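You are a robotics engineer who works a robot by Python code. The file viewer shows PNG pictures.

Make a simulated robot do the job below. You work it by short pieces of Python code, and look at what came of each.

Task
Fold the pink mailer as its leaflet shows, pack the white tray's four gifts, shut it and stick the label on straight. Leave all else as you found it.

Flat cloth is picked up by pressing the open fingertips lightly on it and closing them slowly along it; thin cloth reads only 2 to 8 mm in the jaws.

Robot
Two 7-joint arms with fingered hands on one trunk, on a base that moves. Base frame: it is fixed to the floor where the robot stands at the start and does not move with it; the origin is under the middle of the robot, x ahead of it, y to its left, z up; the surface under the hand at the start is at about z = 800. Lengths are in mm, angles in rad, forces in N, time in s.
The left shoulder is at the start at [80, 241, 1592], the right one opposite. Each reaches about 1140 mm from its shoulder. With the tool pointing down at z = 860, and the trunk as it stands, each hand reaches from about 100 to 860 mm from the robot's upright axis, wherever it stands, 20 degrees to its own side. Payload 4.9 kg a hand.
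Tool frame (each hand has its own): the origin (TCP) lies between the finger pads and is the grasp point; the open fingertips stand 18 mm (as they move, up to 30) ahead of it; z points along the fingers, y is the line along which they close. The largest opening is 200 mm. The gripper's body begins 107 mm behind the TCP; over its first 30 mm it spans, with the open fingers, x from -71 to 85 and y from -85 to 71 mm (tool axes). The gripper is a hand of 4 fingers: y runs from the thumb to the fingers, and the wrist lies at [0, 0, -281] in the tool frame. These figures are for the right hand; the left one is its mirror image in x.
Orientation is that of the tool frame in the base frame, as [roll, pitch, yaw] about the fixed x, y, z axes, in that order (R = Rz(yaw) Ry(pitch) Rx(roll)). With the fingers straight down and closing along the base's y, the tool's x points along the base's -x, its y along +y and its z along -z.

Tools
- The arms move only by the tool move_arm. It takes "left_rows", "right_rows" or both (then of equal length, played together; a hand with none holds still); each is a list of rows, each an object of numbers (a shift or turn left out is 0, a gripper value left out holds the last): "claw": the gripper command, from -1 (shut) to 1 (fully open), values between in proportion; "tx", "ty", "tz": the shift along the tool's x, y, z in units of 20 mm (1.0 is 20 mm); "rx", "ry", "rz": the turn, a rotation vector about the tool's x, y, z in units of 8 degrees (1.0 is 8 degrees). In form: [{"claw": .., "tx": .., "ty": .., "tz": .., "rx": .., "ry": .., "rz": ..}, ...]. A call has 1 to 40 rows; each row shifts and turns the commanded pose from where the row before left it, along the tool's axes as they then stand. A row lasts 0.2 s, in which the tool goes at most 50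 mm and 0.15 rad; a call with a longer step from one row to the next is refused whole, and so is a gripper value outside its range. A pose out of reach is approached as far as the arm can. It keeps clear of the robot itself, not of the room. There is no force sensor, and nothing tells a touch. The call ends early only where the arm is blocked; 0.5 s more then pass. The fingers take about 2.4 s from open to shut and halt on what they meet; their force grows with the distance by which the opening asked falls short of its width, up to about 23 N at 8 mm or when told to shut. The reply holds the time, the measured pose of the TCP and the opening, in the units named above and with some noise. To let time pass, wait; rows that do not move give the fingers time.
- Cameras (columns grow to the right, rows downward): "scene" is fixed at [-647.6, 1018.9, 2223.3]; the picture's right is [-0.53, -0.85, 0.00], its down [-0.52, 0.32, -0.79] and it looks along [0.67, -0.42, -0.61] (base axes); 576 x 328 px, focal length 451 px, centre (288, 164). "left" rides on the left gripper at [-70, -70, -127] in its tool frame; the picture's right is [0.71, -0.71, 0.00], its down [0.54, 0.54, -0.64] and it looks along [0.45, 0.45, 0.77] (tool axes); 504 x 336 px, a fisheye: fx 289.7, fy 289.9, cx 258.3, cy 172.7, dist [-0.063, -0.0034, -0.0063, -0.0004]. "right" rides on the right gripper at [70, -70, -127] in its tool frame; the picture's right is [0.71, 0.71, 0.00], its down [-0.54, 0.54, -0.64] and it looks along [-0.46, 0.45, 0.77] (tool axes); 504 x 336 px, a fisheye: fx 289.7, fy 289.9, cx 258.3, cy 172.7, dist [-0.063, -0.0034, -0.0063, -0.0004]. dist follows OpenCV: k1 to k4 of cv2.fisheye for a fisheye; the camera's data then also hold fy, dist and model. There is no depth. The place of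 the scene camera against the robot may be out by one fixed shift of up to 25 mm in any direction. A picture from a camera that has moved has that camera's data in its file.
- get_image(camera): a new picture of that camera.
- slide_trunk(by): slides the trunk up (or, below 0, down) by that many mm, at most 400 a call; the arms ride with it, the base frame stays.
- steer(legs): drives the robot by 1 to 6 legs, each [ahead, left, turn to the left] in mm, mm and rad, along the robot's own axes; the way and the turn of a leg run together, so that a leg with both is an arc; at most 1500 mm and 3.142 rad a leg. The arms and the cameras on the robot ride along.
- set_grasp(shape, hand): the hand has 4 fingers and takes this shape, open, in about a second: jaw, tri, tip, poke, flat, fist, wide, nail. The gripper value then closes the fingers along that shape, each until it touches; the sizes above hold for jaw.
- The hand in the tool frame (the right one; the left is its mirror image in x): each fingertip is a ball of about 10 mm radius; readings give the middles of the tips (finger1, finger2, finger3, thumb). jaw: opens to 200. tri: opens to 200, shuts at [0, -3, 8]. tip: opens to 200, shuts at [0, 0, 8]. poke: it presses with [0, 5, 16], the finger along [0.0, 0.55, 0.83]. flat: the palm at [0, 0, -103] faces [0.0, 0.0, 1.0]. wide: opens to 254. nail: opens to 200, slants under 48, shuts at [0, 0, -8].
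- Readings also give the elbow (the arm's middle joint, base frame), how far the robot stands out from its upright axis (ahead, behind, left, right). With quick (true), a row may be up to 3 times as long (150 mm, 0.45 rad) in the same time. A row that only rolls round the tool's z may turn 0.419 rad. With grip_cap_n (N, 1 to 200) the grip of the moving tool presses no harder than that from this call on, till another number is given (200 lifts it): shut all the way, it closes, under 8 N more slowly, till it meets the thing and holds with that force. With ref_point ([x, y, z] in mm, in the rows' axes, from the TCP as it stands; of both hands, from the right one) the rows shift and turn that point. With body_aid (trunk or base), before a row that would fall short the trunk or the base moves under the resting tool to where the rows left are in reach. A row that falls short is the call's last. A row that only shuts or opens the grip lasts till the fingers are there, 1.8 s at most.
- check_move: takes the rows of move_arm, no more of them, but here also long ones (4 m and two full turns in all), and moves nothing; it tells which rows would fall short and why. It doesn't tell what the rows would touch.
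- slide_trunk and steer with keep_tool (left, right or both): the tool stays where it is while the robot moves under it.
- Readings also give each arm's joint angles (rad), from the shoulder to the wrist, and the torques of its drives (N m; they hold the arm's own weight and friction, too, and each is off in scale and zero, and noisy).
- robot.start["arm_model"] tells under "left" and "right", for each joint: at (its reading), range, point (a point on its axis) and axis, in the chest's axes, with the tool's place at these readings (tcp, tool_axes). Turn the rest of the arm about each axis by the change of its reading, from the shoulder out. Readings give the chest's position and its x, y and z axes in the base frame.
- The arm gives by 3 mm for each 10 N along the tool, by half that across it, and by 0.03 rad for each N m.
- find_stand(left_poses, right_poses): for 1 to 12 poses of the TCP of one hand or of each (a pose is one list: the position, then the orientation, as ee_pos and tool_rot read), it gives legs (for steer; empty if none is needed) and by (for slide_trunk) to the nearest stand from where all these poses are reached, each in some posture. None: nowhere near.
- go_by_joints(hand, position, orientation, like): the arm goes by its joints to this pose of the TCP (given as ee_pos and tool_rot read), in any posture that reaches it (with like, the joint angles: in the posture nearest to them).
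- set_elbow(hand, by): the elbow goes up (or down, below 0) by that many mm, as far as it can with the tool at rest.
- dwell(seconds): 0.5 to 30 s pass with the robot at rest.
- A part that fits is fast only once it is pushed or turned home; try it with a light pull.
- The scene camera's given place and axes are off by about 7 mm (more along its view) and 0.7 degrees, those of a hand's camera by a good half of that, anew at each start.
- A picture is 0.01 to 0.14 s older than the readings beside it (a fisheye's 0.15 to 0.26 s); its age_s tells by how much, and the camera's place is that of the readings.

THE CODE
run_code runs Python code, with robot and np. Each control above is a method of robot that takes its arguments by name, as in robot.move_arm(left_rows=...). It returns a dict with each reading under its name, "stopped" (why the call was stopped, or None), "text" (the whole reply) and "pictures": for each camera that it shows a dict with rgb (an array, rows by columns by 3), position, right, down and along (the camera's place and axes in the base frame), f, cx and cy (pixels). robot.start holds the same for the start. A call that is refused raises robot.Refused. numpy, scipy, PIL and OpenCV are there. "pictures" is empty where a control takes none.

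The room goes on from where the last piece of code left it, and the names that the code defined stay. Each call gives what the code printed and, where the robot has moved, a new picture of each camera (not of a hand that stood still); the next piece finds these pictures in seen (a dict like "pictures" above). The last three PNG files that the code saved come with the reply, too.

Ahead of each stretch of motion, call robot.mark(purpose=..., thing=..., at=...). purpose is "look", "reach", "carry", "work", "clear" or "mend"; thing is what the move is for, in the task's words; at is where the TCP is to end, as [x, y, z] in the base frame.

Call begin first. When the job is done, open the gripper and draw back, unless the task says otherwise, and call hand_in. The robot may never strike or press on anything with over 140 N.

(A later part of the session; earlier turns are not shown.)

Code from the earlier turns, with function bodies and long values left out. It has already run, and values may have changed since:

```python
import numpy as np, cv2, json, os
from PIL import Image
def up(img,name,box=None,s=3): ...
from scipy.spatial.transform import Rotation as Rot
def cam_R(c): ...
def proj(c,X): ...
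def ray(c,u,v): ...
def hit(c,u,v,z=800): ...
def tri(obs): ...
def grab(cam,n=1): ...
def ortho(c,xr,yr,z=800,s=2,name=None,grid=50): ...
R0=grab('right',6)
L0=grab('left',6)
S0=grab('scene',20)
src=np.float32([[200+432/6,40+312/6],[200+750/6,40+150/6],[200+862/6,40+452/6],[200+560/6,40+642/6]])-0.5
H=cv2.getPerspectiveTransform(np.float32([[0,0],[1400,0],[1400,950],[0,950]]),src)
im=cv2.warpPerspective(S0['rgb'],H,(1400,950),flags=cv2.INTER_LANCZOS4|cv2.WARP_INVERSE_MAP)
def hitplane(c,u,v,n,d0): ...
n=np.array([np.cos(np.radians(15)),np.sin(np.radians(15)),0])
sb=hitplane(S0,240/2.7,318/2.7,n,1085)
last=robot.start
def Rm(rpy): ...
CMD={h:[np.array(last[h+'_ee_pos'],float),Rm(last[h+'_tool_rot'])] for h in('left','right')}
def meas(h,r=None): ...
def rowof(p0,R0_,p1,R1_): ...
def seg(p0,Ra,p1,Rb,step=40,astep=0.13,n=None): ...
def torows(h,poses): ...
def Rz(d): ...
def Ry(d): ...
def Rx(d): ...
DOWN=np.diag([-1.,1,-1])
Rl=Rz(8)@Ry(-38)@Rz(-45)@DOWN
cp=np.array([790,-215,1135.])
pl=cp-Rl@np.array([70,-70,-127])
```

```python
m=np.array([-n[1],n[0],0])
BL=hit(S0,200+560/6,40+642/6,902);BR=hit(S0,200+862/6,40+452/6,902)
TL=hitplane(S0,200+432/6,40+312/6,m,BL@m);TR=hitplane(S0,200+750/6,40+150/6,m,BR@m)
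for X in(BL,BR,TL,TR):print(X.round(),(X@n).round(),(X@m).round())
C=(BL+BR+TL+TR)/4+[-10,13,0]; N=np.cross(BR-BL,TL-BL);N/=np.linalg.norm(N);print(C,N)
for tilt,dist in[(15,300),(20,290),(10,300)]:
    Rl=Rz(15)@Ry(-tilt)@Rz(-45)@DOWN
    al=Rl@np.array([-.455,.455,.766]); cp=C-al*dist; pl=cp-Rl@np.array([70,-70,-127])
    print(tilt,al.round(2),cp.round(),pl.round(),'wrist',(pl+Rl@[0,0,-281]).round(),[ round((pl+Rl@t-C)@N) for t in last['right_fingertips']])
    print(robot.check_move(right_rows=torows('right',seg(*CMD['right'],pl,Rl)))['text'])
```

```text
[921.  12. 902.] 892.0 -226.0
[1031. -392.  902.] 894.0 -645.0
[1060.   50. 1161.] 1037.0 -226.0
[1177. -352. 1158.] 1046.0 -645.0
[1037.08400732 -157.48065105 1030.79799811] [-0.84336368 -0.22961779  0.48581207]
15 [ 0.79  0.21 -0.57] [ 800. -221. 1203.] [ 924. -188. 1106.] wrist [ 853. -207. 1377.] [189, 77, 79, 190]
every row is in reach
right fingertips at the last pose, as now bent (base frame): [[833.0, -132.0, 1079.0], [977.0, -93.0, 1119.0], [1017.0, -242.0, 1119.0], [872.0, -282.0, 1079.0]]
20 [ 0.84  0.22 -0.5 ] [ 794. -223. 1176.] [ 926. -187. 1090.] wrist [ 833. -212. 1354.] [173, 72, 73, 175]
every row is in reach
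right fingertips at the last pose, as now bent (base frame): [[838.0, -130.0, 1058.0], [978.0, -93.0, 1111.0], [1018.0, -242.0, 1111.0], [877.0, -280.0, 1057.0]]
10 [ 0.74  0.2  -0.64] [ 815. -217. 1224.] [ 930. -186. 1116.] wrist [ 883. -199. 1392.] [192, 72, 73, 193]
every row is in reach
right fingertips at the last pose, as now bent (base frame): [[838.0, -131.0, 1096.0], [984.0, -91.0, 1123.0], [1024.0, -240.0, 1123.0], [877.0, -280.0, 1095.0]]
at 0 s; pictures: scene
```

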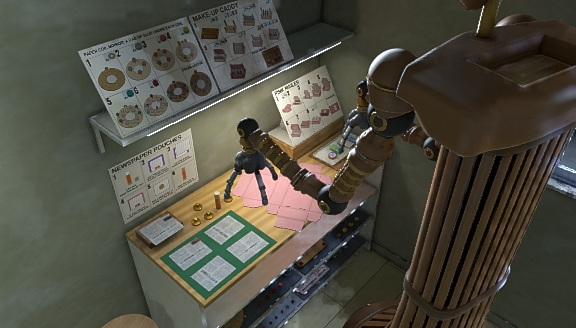

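```python
LOG=[]
def show(r):
    for h in('left','right'):
        p,R=meas(h,r); e=p-CMD[h][0]; w=np.degrees(Rot.from_matrix(R@CMD[h][1].T).as_rotvec())
        print(h,p.round(1),'err',e.round(1),w.round(1),'w',r[h+'_grip_width'],r[h+'_shape'],'q',np.round(r[h+'_joint angles'],2))
    print('t',r['time'],'stopped',r['stopped'])
def extra(r):
    keys=[k for k in r if k not in('text','pictures')]
    for l in r['text'].split('\n'):
        if l.split(':')[0] not in robot.start or l.split(':')[0]=='stopped': print('  >>',l)
def play(left=None,right=None,quiet=False,**kw):
    global last
    nL=len(left or []);nR=len(right or []);N_=max(nL,nR)
    P={}
    for h,ps in(('left',left),('right',right)):
        if ps: P[h]=list(ps)+[tuple(ps[-1][:2])]*(N_-len(ps))
    for i in range(0,N_,40):
        a={h+'_rows':torows(h,P[h][i:i+40]) for h in P}
        r=robot.move_arm(**a,**kw); last=r; LOG.append(r)
        for h in P: CMD[h]=[P[h][i:i+40][-1][0].copy(),P[h][i:i+40][-1][1].copy()]
        extra(r)
        if r['stopped']:
            show(r)
            for h in P: CMD[h]=list(meas(h))
            raise RuntimeError('stopped: '+str(r['stopped']))
    if not quiet: show(r)
    return r
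Rl=Rz(15)@Ry(-17)@Rz(-45)@DOWN
al=Rz(15)@Ry(-25)@Rz(-45)@DOWN@np.array([-.455,.455,.766]); cp=C-al*320; pl=cp-Rl@np.array([70,-70,-127])
print(pl,pl+Rl@[0,0,-281])
robot.mark(purpose='look',thing='leaflet of the pink mailer',at=pl.round().tolist())
r=play(right=seg(*CMD['right'],pl,Rl))
print(r['text'])
R1=grab('right',10); up(R1['rgb'],'a.png',None,3)
```

```text
[ 884.07264438 -198.47992218 1073.42366825] [ 804.71560847 -219.74357586 1342.14530467]
  >> right joints allow a turn about the tool's z of: [4.538, -2.269]
left [ 617.7  415.4 1027.5] err [-0.2  0.   0.4] [-0.1  0.  -0. ] w 199.9 jaw q [ 0.24  0.29  0.09  1.71 -0.03 -2.    1.23]
right [ 885.2 -196.6 1076.2] err [1.1 1.9 2.8] [ 0.3  0.2 -0. ] w 200.0 jaw q [-0.    0.68 -0.04  1.18  0.09 -1.57 -0.99]
t 1.9 stopped None
time: 1.9
left_ee_pos: [617.7, 415.4, 1027.5]
left_tool_rot: [-3.139, 0.0, 3.141]
left_grip_width: 199.9
left_shape: jaw
left_fingertips: [[-109.6, 0.5, 7.3], [-0.2, 110.1, 8.3], [109.3, 0.0, 7.8], [-0.4, -109.8, 8.3]]
left_joint angles: [0.244, 0.291, 0.087, 1.712, -0.026, -2.0, 1.232]
left_joint torques: [0.86, 23.28, 0.2, 12.97, 0.31, 0.14, 0.05]
left_elbow: [241.8, 286.7, 1174.0]
right_ee_pos: [885.2, -196.6, 1076.2]
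right_tool_rot: [2.926, 0.203, 2.595]
right_grip_width: 200.0
right_shape: jaw
right_fingertips: [[109.1, 0.4, 7.8], [-0.2, 110.7, 8.0], [-109.2, 0.0, 7.7], [0.3, -109.7, 7.9]]
right_joint angles: [-0.005, 0.679, -0.044, 1.183, 0.094, -1.569, -0.988]
right_joint torques: [0.02, 34.48, 4.16, 15.62, 0.04, 0.55, -0.44]
right_elbow: [395.9, -236.3, 1270.2]
right joints allow a turn about the tool's z of: [4.538, -2.269]
trunk travel left (down, up): [-610.0, 230.0]
robot x, y, heading: [5.3, 1.6, 0.005]
stands out: [994.0, 300.0, 536.0, 319.0]
chest position: [7.5, 1.0, 1591.8]
chest axes: [[1.0, 0.0, -0.0046], [0.0, 1.0, -0.0005], [0.0046, 0.0005, 1.0]]
at 2 s; pictures: scene, right, a.png
```

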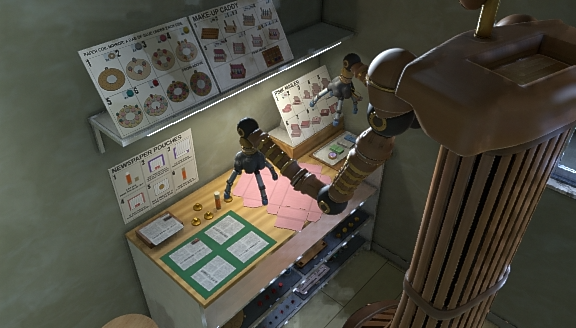

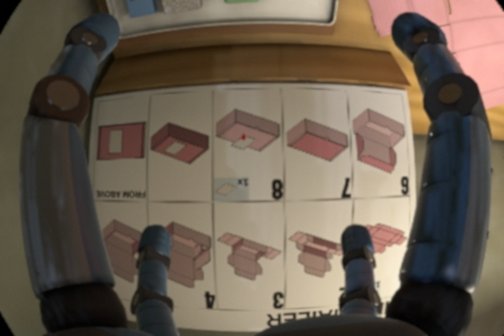

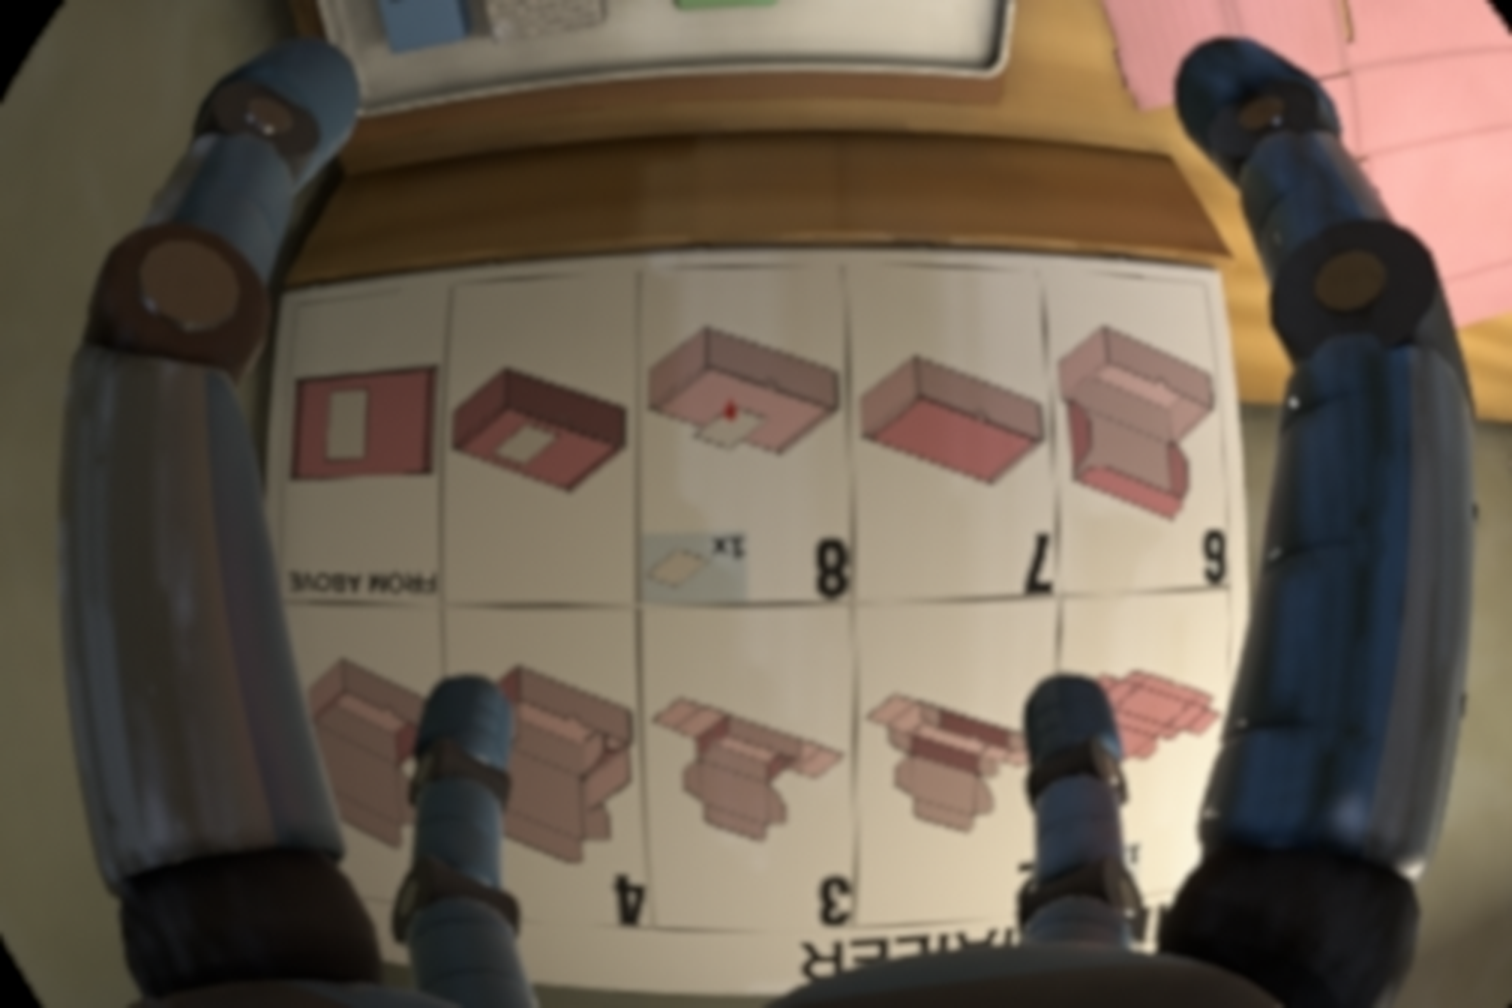

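```python
R1=grab('right',25); S1=grab('scene',12)
def planeview(c,O,U,V,ur,vr,s,name=None,gain=1.0):
    us=np.arange(ur[0],ur[1],1/s); vs=np.arange(vr[1],vr[0],-1/s)
    Vv,Uu=np.meshgrid(vs,us,indexing='ij')
    X=np.asarray(O)+Uu[...,None]*np.asarray(U)+Vv[...,None]*np.asarray(V)
    uv=proj(c,X).astype(np.float32)
    im=cv2.remap(c['rgb'],uv[...,0],uv[...,1],cv2.INTER_CUBIC)
    im=np.clip(im.astype(np.float32)*gain,0,255).astype(np.uint8)
    if name: Image.fromarray(im).save(name)
    return im
bl=tri([(R1,1218/3,268/3),(S0,200+560/6,40+642/6)]);br=tri([(R1,280/3,293/3),(S0,200+862/6,40+452/6)]);print(bl,br)
U=-m; V=(TL-BL)/np.linalg.norm(TL-BL)
def sharp(c,a=1.2,sg=1.0):
    d=dict(c); f=c['rgb'].astype(np.float32); d['rgb']=np.clip(f+a*(f-cv2.GaussianBlur(f,(0,0),sg)),0,255).astype(np.uint8); return d
planeview(sharp(R1),bl[0],U,V,(-10,430),(0,145),3.6,'a.png',1.5)
planeview(sharp(R1),bl[0],U,V,(-10,430),(130,290),3.6,'b.png',1.5)
planeview(sharp(R1),bl[0],U,V,(240,430),(20,135),8,'c.png',1.9)
```

```text
(array([915.44400895,  13.30373205, 902.18901003]), [3.3472797549175577, 3.3460688819846984]) (array([1030.40540362, -391.47616947,  901.36184447]), [0.6863556448550957, 0.6761095438378134])
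at 2 s; pictures: a.png, b.png, c.png
```

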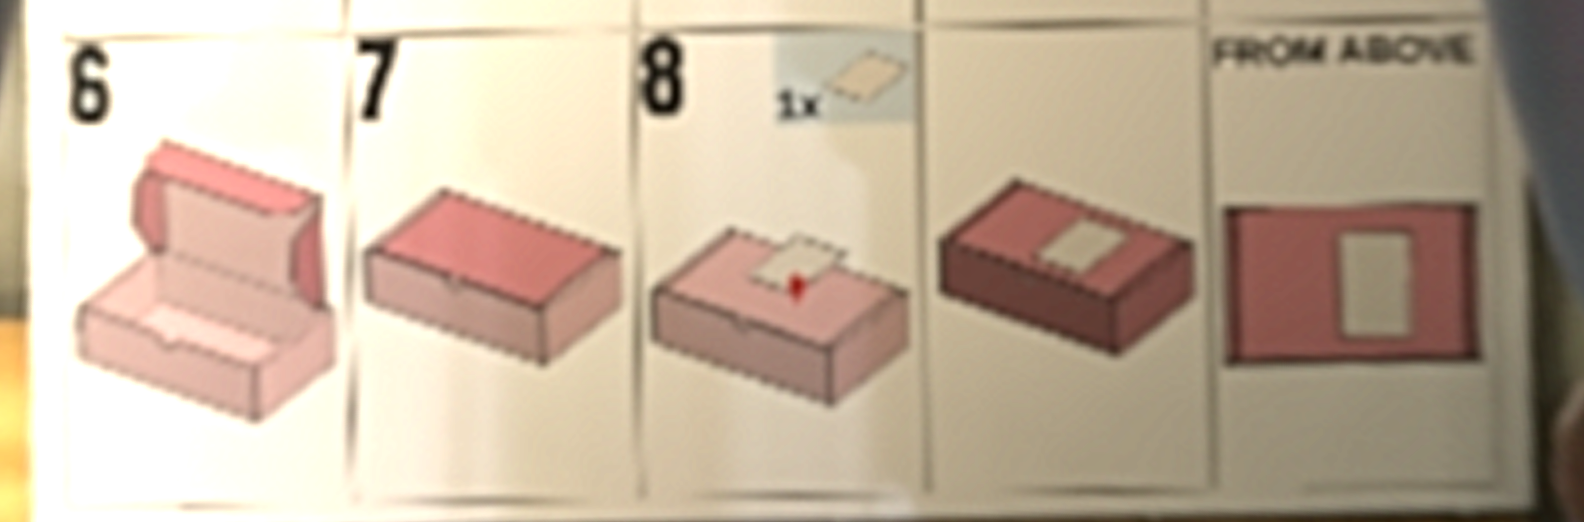

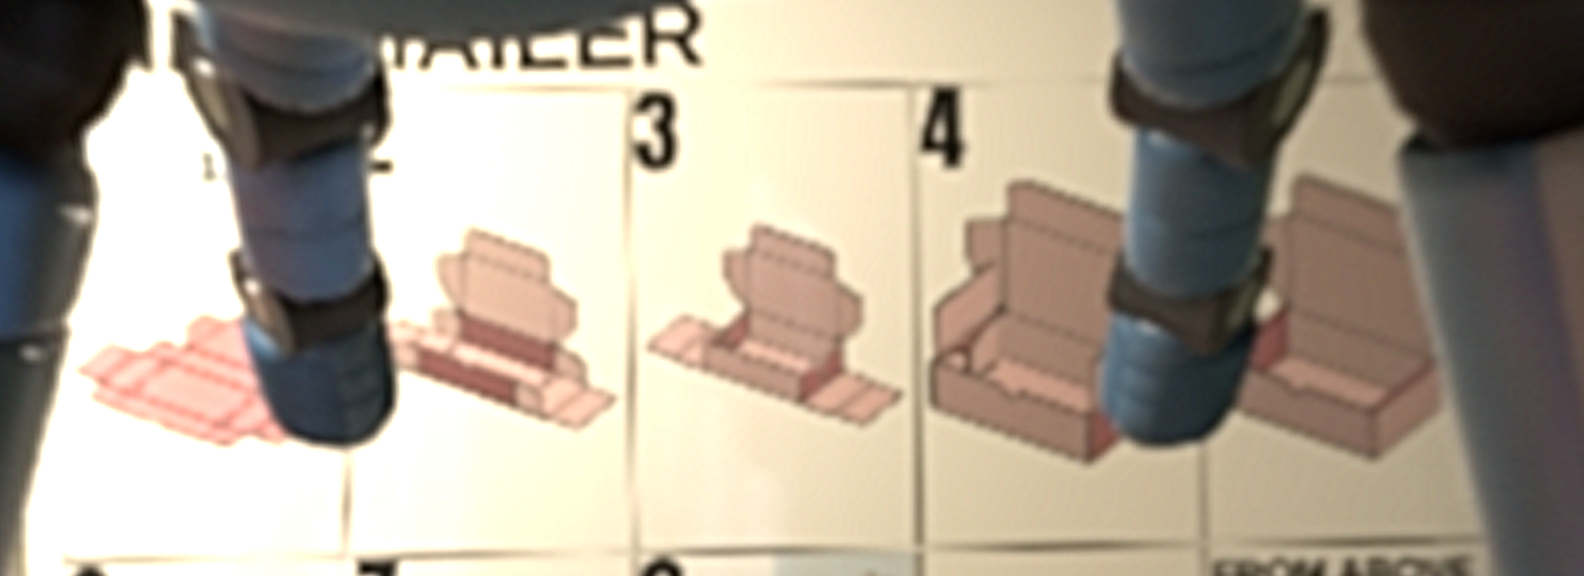

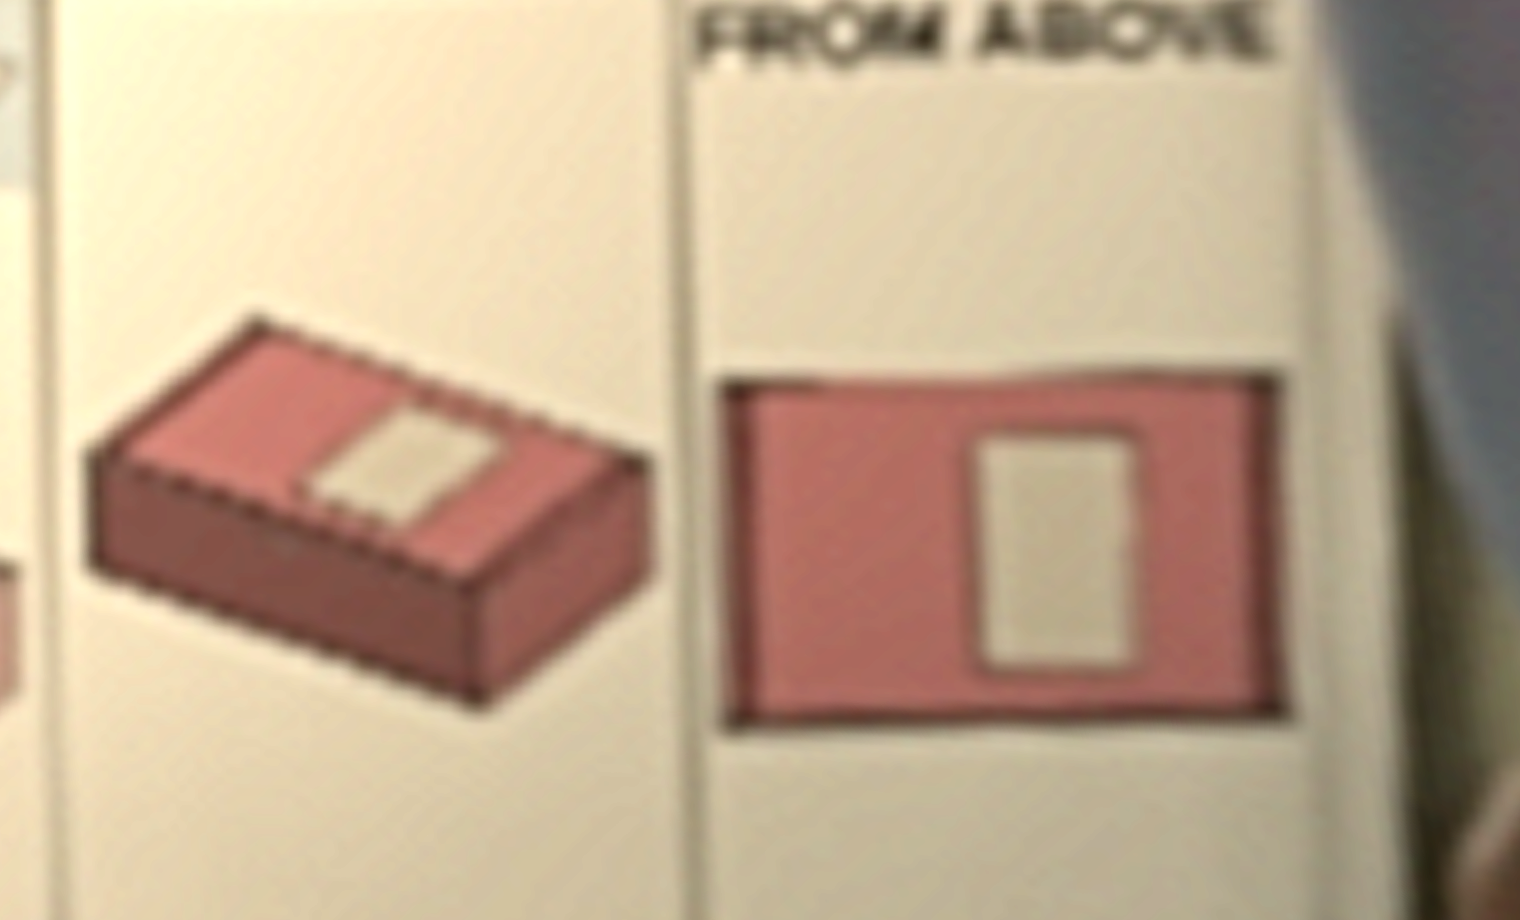

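```python
print(tri([(R1,1138/3,110/3),(R0,738/3,693/3)]))
print(tri([(R1,1348/3,73/3),(R0,963/3,701/3)]))
def frame(deg): 
    a=np.radians(deg); return np.array([np.sin(a),-np.cos(a),0]),np.array([np.cos(a),np.sin(a),0])
def boxview(c,O,deg,ur,vr,s,name,z=0,grid=20,gain=1.0):
    U,V=frame(deg); im=np.ascontiguousarray(planeview(c,np.asarray(O,float)+[0,0,z],U,V,ur,vr,s,None,gain))
    if grid:
        us=range(int(np.ceil(ur[0]/grid)*grid),int(ur[1])+1,grid); vs=range(int(np.ceil(vr[0]/grid)*grid),int(vr[1])+1,grid)
        for u in us:
            cv2.putText(im,str(u),(int((u-ur[0])*s)-12,12),0,0.4,(255,255,0),1)
            for v in vs: cv2.drawMarker(im,(int(round((u-ur[0])*s)),int(round((vr[1]-v)*s))),(0,255,255),cv2.MARKER_CROSS,5,1)
        for v in vs: cv2.putText(im,str(v),(2,int((vr[1]-v)*s)+4),0,0.4,(255,255,0),1)
    Image.fromarray(im).save(name)
O=np.array([691,128,802.])
boxview(sharp(R0),O,43,(-260,260),(-160,350),2.8,'a.png')
boxview(sharp(S1),O+[12,-11,0],43,(-260,260),(-160,350),2.8,'b.png')
boxview(sharp(R1),O,43,(-60,260),(-160,350),2.0,'c.png')
```

```text
(array([891.87682952,  -8.39306846, 810.10930205]), [1.6762961840678783, 1.6762193670011398])
(array([808.30221676,  94.92266152, 807.15956339]), [2.0834371833930687, 2.0838077248408093])
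at 2 s; pictures: a.png, b.png, c.png
```

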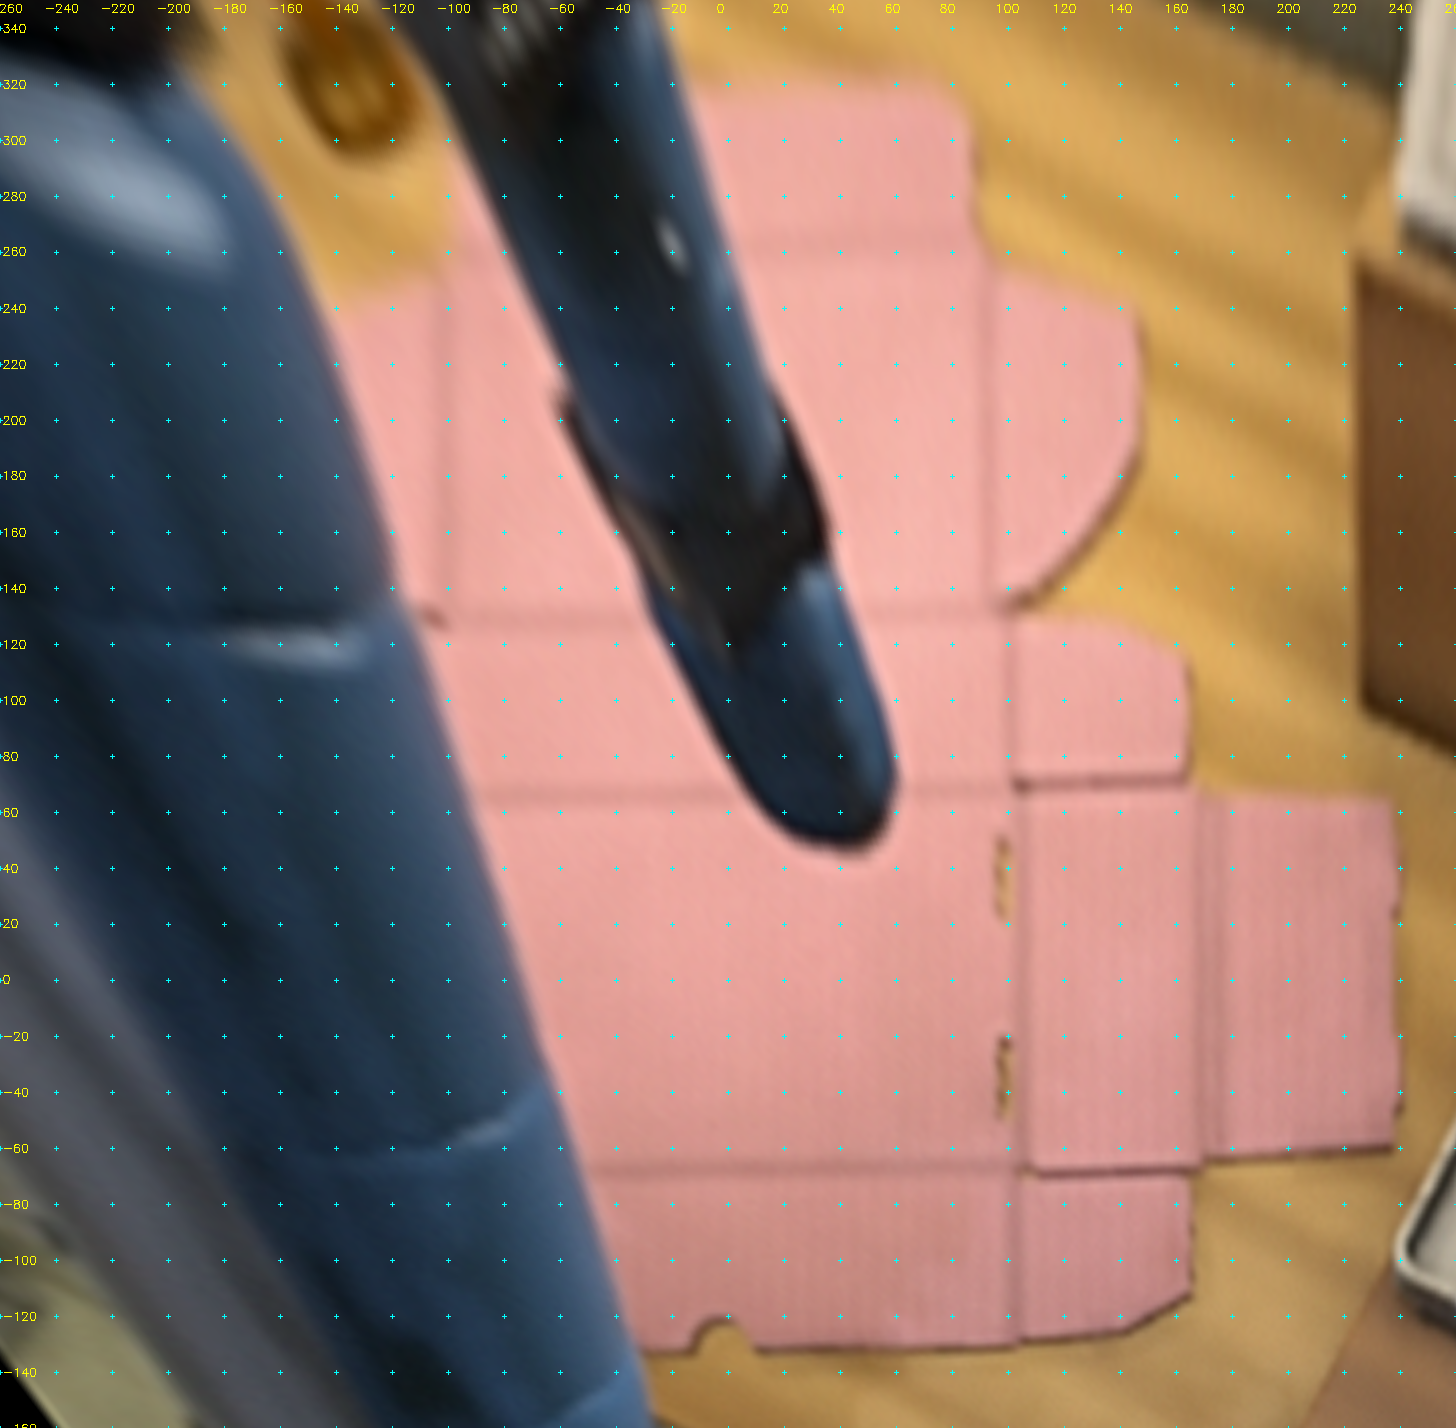

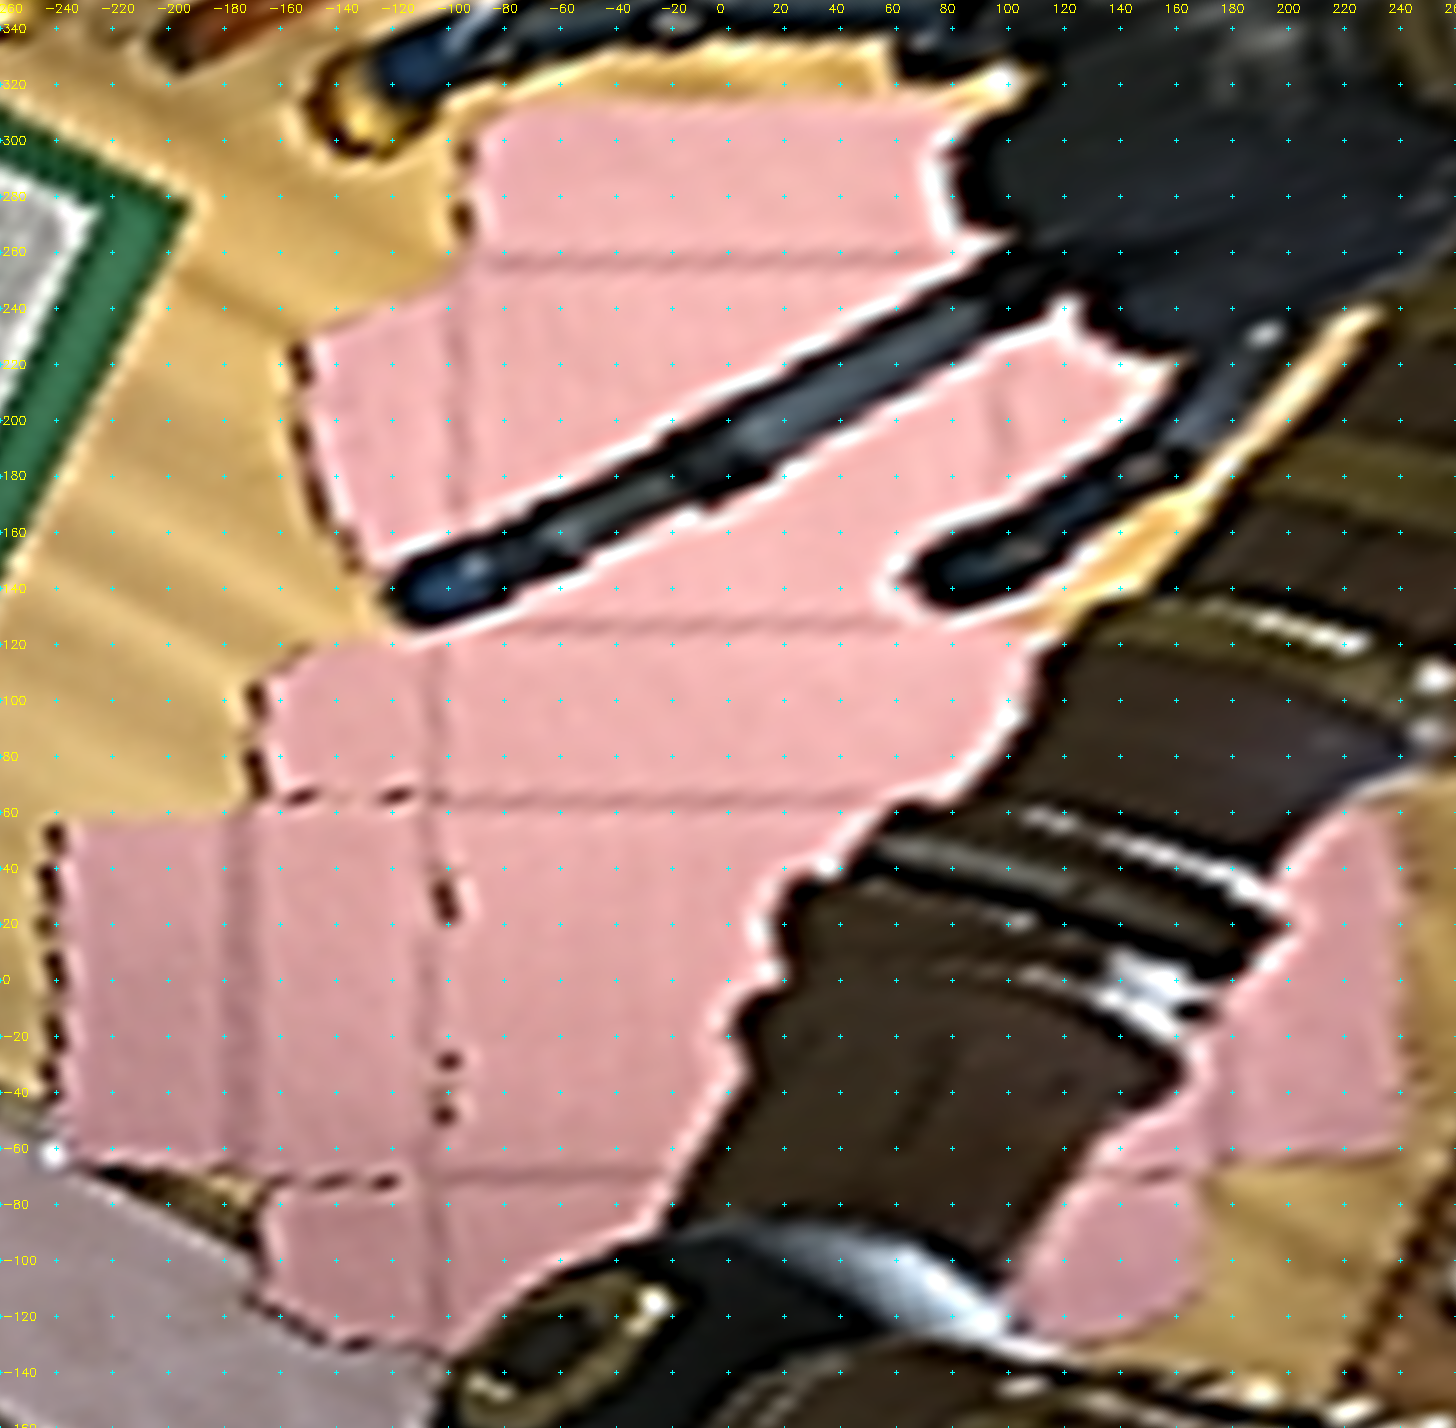

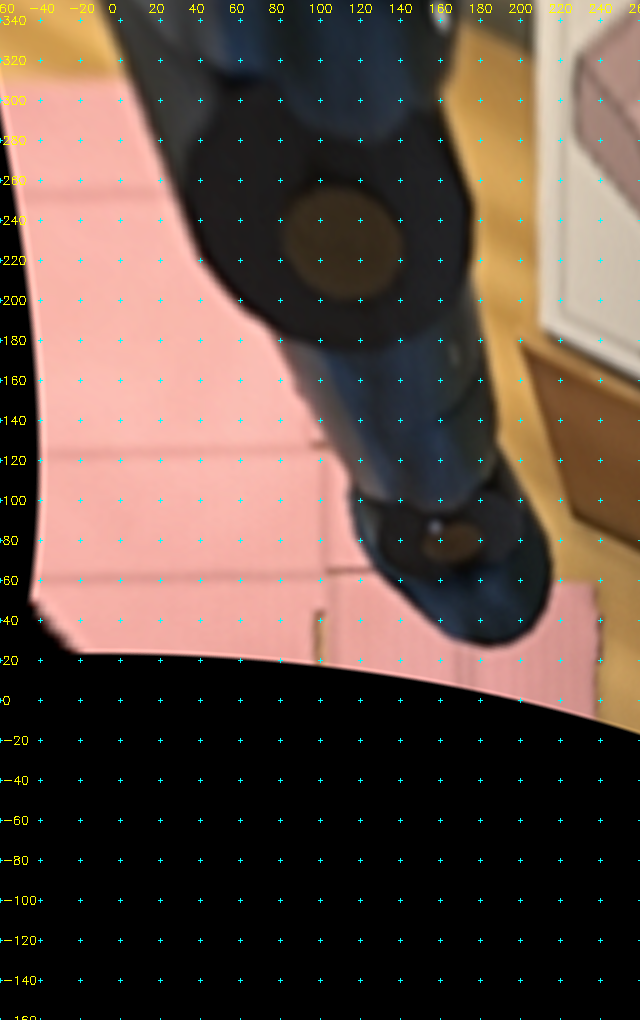

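```python
def toolcam(h,c,r):
    p,R=meas(h,r); d=dict(c); d['position']=R.T@(np.asarray(c['position'])-p)
    for k in('right','down','along'): d[k]=R.T@np.asarray(c[k])
    return d
TL_=toolcam('left',L0,robot.start); TR_=toolcam('right',R0,robot.start)
print({k:np.round(TL_[k],3) for k in('position','right','down','along')})
print({k:np.round(TR_[k],3) for k in('position','right','down','along')})
for nm,(u,v) in dict(pip=(1365,245),dip=(1282,90),knuck=(1330,900),tip=(1240,70)).items():
    for off in(0,10,14): print('L thumb',nm,off,hitplane(TL_,u/3,v/3,[1,0,0],-off).round(1))
for nm,(u,v) in dict(pip=(200,243),dip=(285,87)).items():
    for off in(10,14): print('L f1',nm,off,hitplane(TL_,u/3,v/3,[0,1,0],-off).round(1))
for nm,(u,v) in dict(pip=(470,900),dip=(470,765),tip=(470,710)).items():
    print('L f2',nm,hitplane(TL_,u/3,v/3,[1,0,0],0).round(1))
def mark_pts(c,pts,name,s=3,box=None,rad=None,gain=1.0):
    a=np.clip(c['rgb']*float(gain),0,255).astype(np.uint8); im=cv2.resize(a,None,fx=s,fy=s,interpolation=cv2.INTER_CUBIC)
    for X in pts:
        u,v=(proj(c,X)+0.5)*s-0.5
        if abs(u)>1e4: continue
        cv2.drawMarker(im,(int(u),int(v)),(0,255,0),cv2.MARKER_CROSS,9,1)
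        if rad:
            d=np.asarray(X,float)-c['position']; d/=np.linalg.norm(d); e1=np.cross(d,[.3,.2,1]);e1/=np.linalg.norm(e1);e2=np.cross(d,e1)
            t=np.linspace(0,6.283,40)[:,None]; uv=(proj(c,np.asarray(X)+rad*(np.cos(t)*e1+np.sin(t)*e2))+.5)*s-.5
            cv2.polylines(im,[uv.astype(np.int32)],True,(0,255,0),1)
    if box: im=im[int(box[1]*s):int(box[3]*s),int(box[0]*s):int(box[2]*s)]
    Image.fromarray(im).save(name)
mark_pts(TL_,robot.start['left_fingertips'],'a.png',rad=10); mark_pts(TR_,robot.start['right_fingertips'],'b.png',rad=10,gain=1.5)
up(S1['rgb'],'c.png',(210,40,400,215),8)
```

```text
{'position': array([ -69.941,  -69.933, -126.359]), 'right': array([ 0.708, -0.707, -0.001]), 'down': array([ 0.54 ,  0.542, -0.644]), 'along': array([0.455, 0.455, 0.765])}
{'position': array([  69.993,  -68.034, -126.32 ]), 'right': array([0.707, 0.708, 0.001]), 'down': array([-0.541,  0.541, -0.644]), 'along': array([-0.456,  0.454,  0.765])}
L thumb pip 0 [   0.  -102.6  -43.1]
L thumb pip 10 [-10.  -97.9 -55. ]
L thumb pip 14 [-14.  -96.  -59.7]
L thumb dip 0 [   0.  -118.9    1.2]
L thumb dip 10 [ -10.  -111.9  -17.1]
L thumb dip 14 [ -14.  -109.1  -24.4]
L thumb knuck 0 [   0.   -61.6 -107.3]
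L thumb knuck 10 [ -10.   -62.8 -110. ]
L thumb knuck 14 [ -14.   -63.3 -111.1]
L thumb tip 0 [   0.  -118.7   16.6]
L thumb tip 10 [ -10.  -111.7   -3.8]
L thumb tip 14 [ -14. -109.  -12.]
L f1 pip 10 [-96.9 -10.  -52.9]
L f1 pip 14 [-95.1 -14.  -57.8]
L f1 dip 10 [-110.9  -10.   -12.8]
L f1 dip 14 [-108.1  -14.   -20.3]
L f2 pip [  0.   90.3 -56.9]
L f2 dip [  0.  107.6 -13.9]
L f2 tip [  0.  117.8   8.9]
at 2 s; pictures: a.png, b.png, c.png
```

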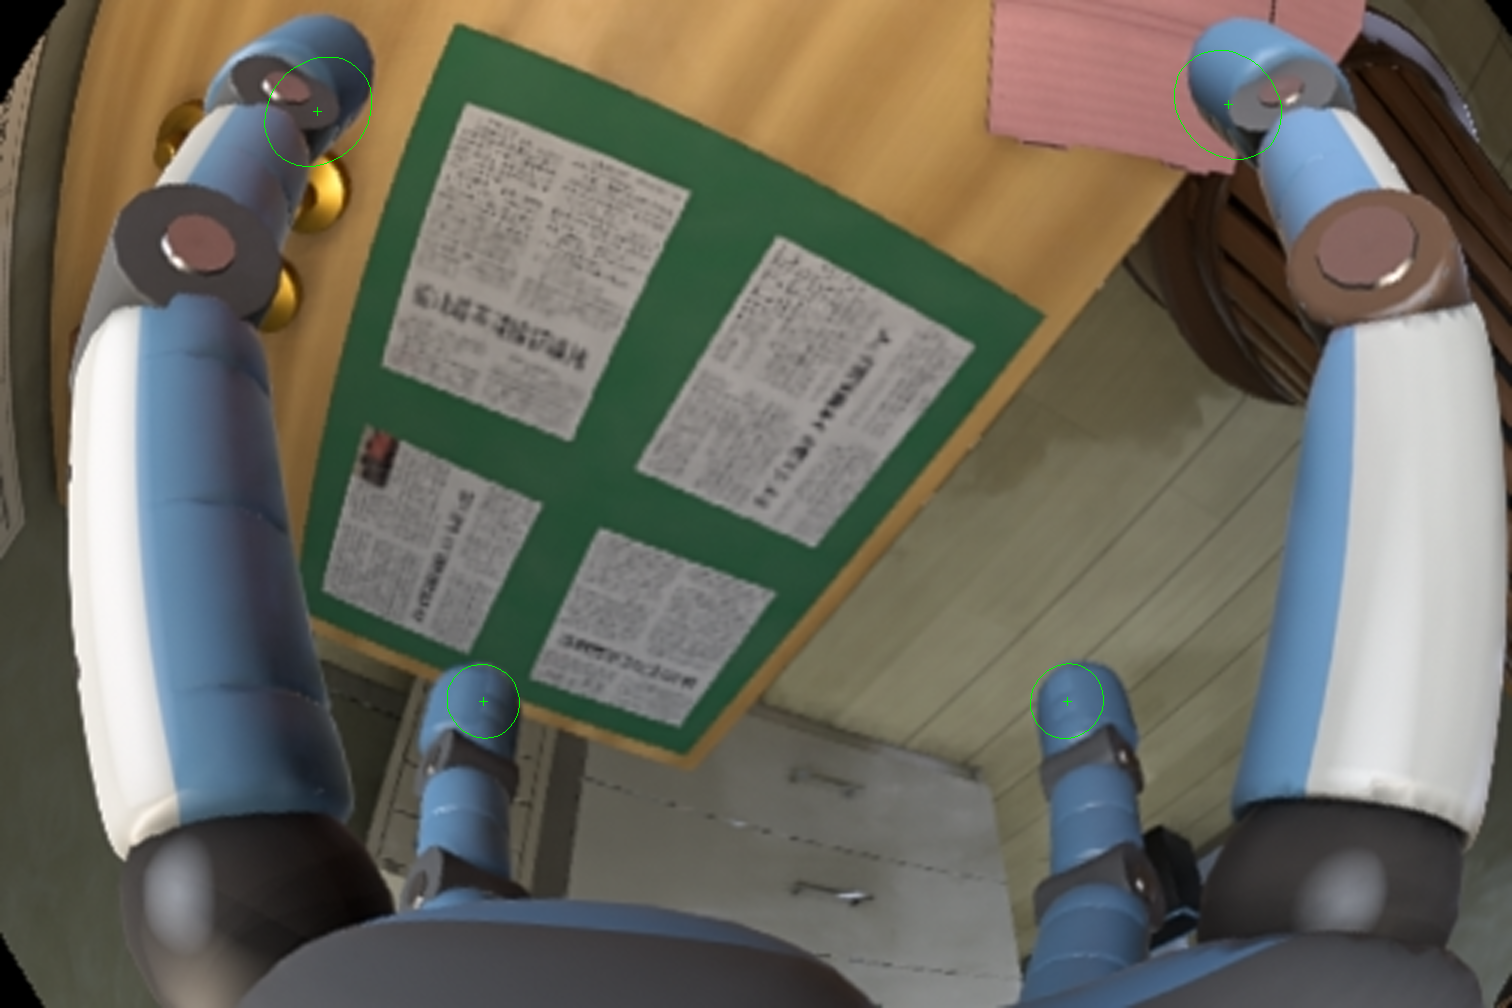

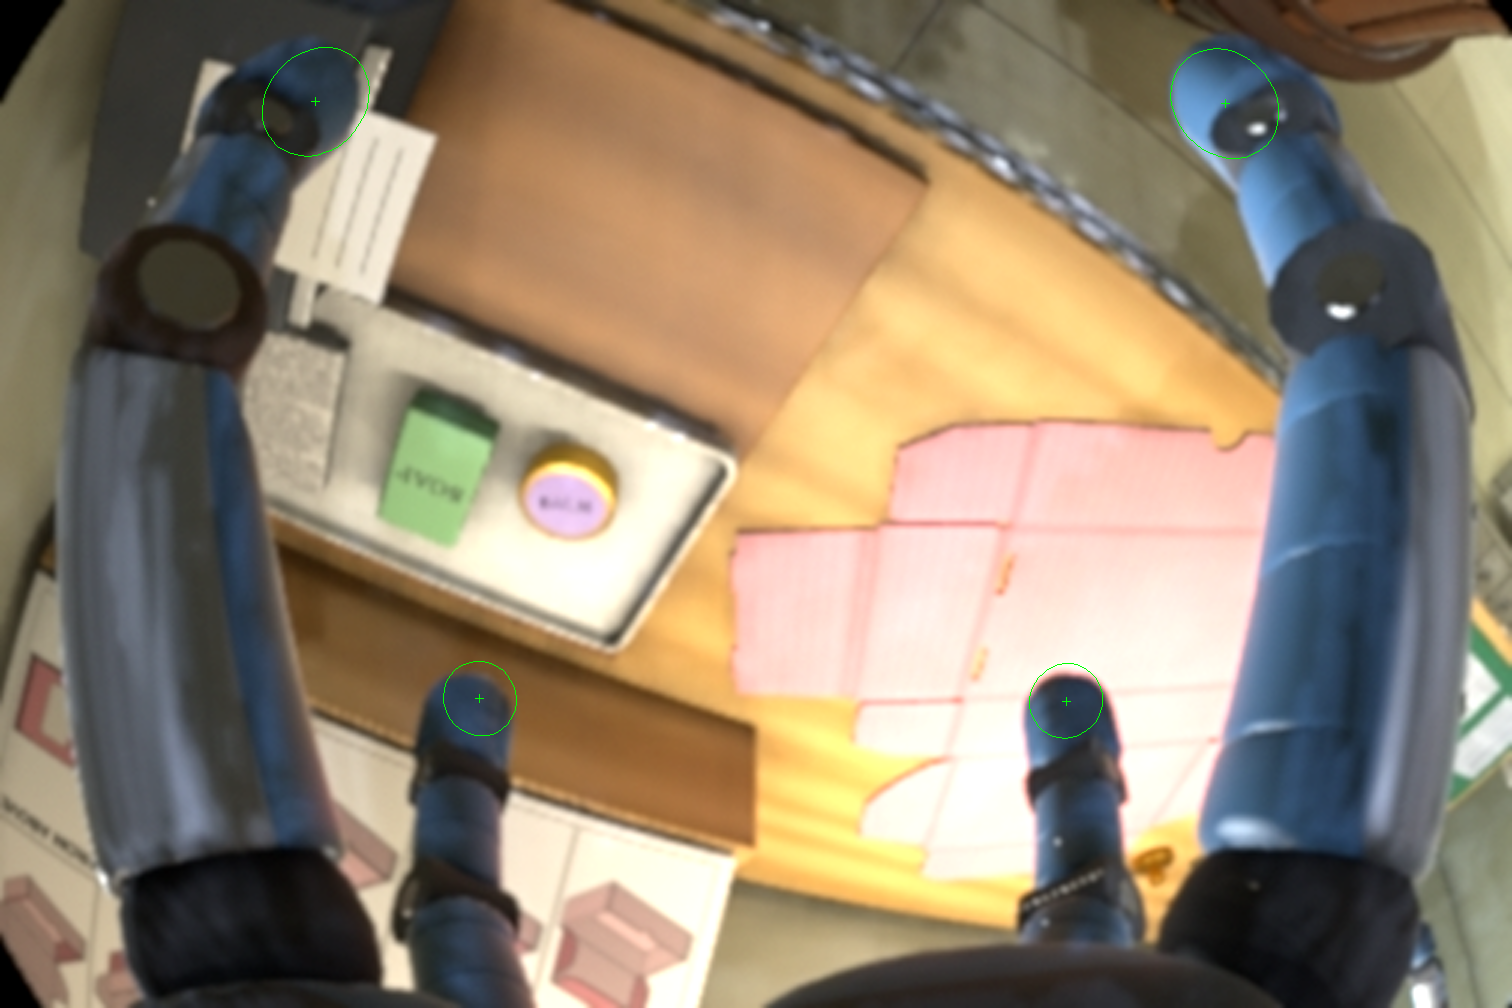

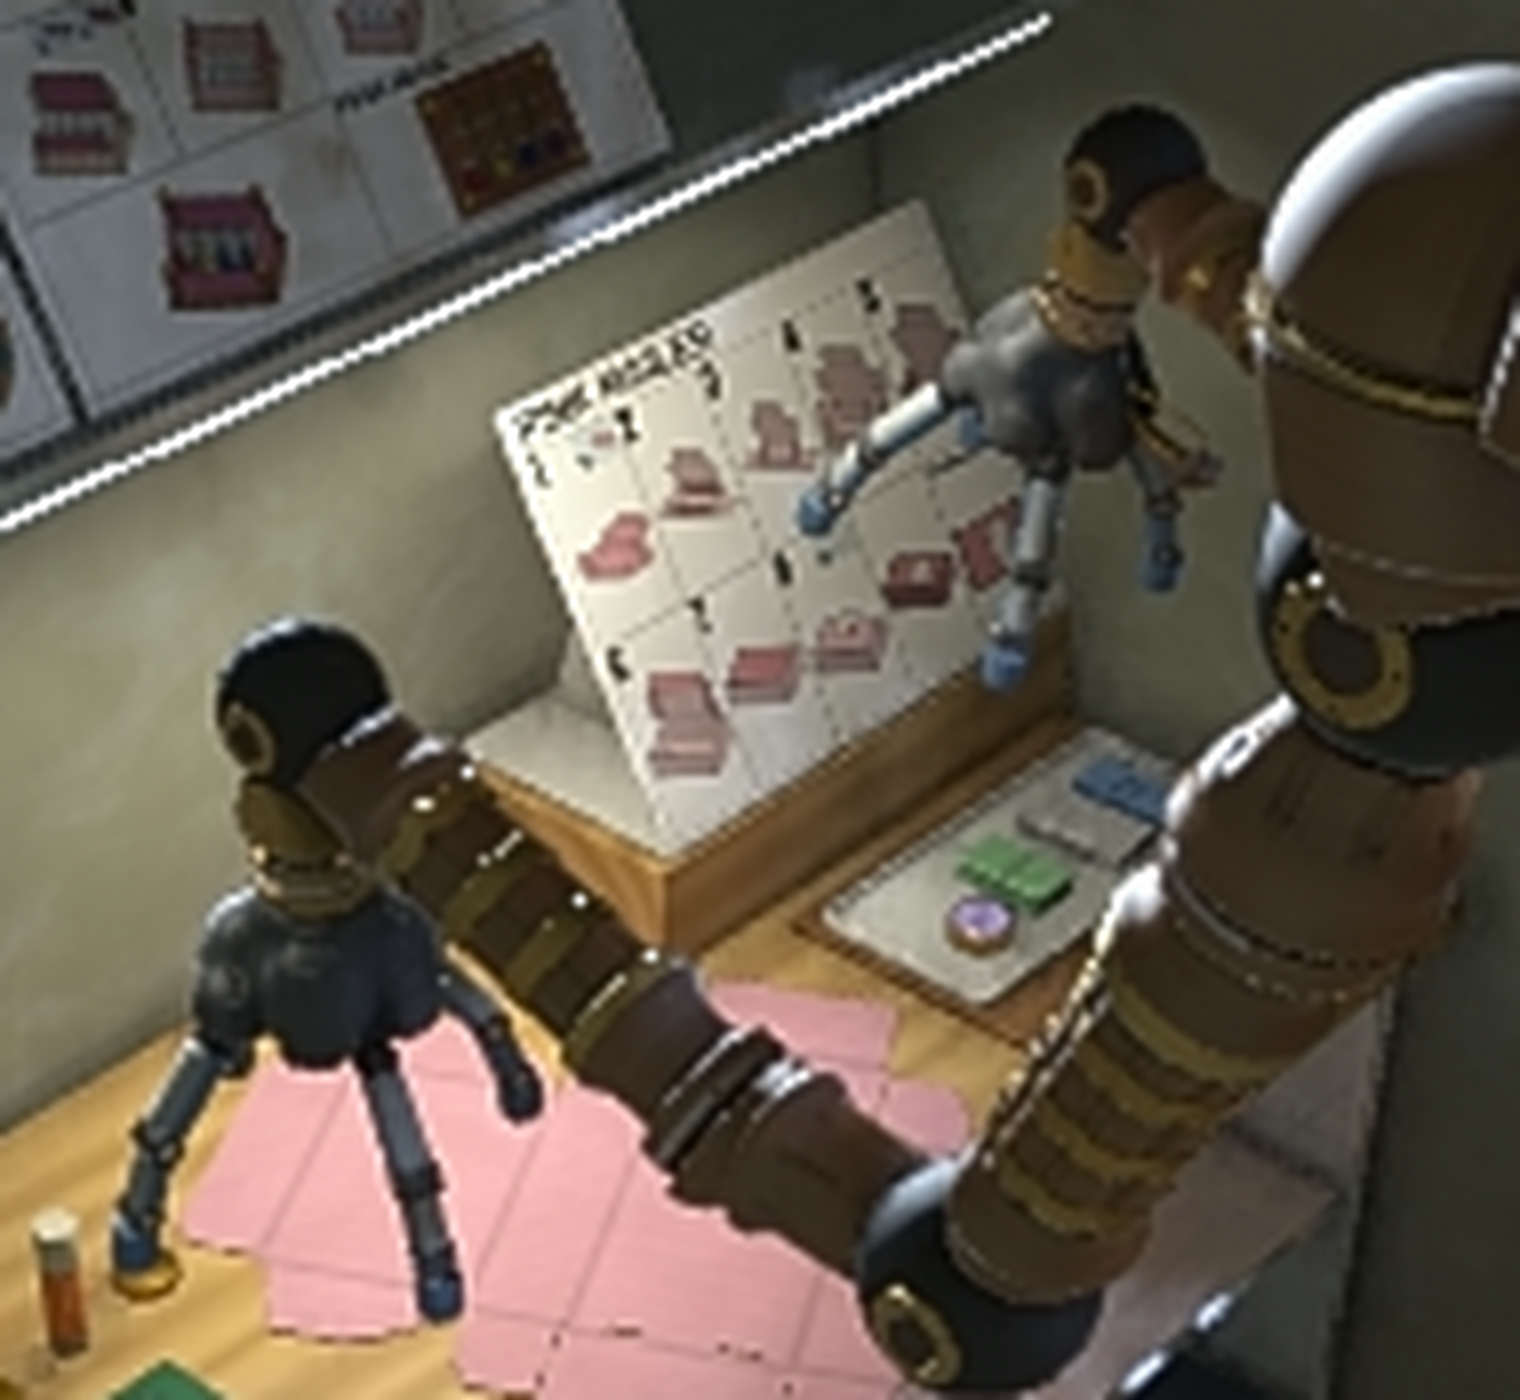

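```python
def T(nn,mm,z): return n*nn+m*mm+np.array([0,0,z])
def nm(X): X=np.asarray(X); return np.array([X@n,X@m,X[2]]).round(1)
def sync(r):
    global last
    last=r; LOG.append(r); extra(r)
    for h in('left','right'): CMD[h]=list(meas(h))
    show(r)
def path(h,wps,step=40,astep=0.13):
    p,R=CMD[h]; out=[]
    for w in wps:
        s=seg(p,R,np.asarray(w[0],float),w[1],step,astep); p,R=s[-1]
        if len(w)>2: s[0]=s[0]+(w[2],)
        out+=s
    return out
robot.mark(purpose='reach',thing='pink mailer',at=[734,169,900])
r=play(right=path('right',[([648,36,905],Rz(-16.3)@DOWN)],45))
R2=grab('right',6)
r=robot.steer(legs=[[111,-46,0.257]]); sync(r); print(r['robot x, y, heading'])
R3=grab('right',8); L3=grab('left',8); S3=grab('scene',8)
boxview(sharp(R2),O,43.7,(-260,260),(-160,350),2.4,'a.png')
boxview(sharp(R3),O,43.7,(-260,260),(-160,350),2.4,'b.png')
boxview(sharp(S3),O+[12,-11,0],43.7,(-260,260),(-160,350),2.0,'c.png')
```

```text
>> right joints allow a turn about the tool's z of: [4.014, -2.443]
left [ 618.   415.9 1027. ] err [ 0.1  0.5 -0.1] [-0.1  0.  -0. ] w 199.9 jaw q [ 0.24  0.29  0.09  1.71 -0.03 -2.    1.23]
right [648.6  35.3 903.9] err [ 0.6 -0.7 -1.1] [ 0.1 -0.  -0.1] w 200.0 jaw q [-0.32  0.41 -0.21  1.25  0.08 -1.64 -0.77]
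t 4.9 stopped None
left [ 610.2  527.3 1026.1] err [0. 0. 0.] [0. 0. 0.] w 199.9 jaw q [ 0.24  0.3   0.09  1.71 -0.03 -2.    1.23]
right [736.4 168.1 902.2] err [0. 0. 0.] [0. 0. 0.] w 200.0 jaw q [-0.32  0.41 -0.21  1.25  0.08 -1.64 -0.77]
t 6.8 stopped None
[117.1, -29.5, 0.254]
at 7 s; pictures: scene, right, left, a.png, b.png, c.png
```

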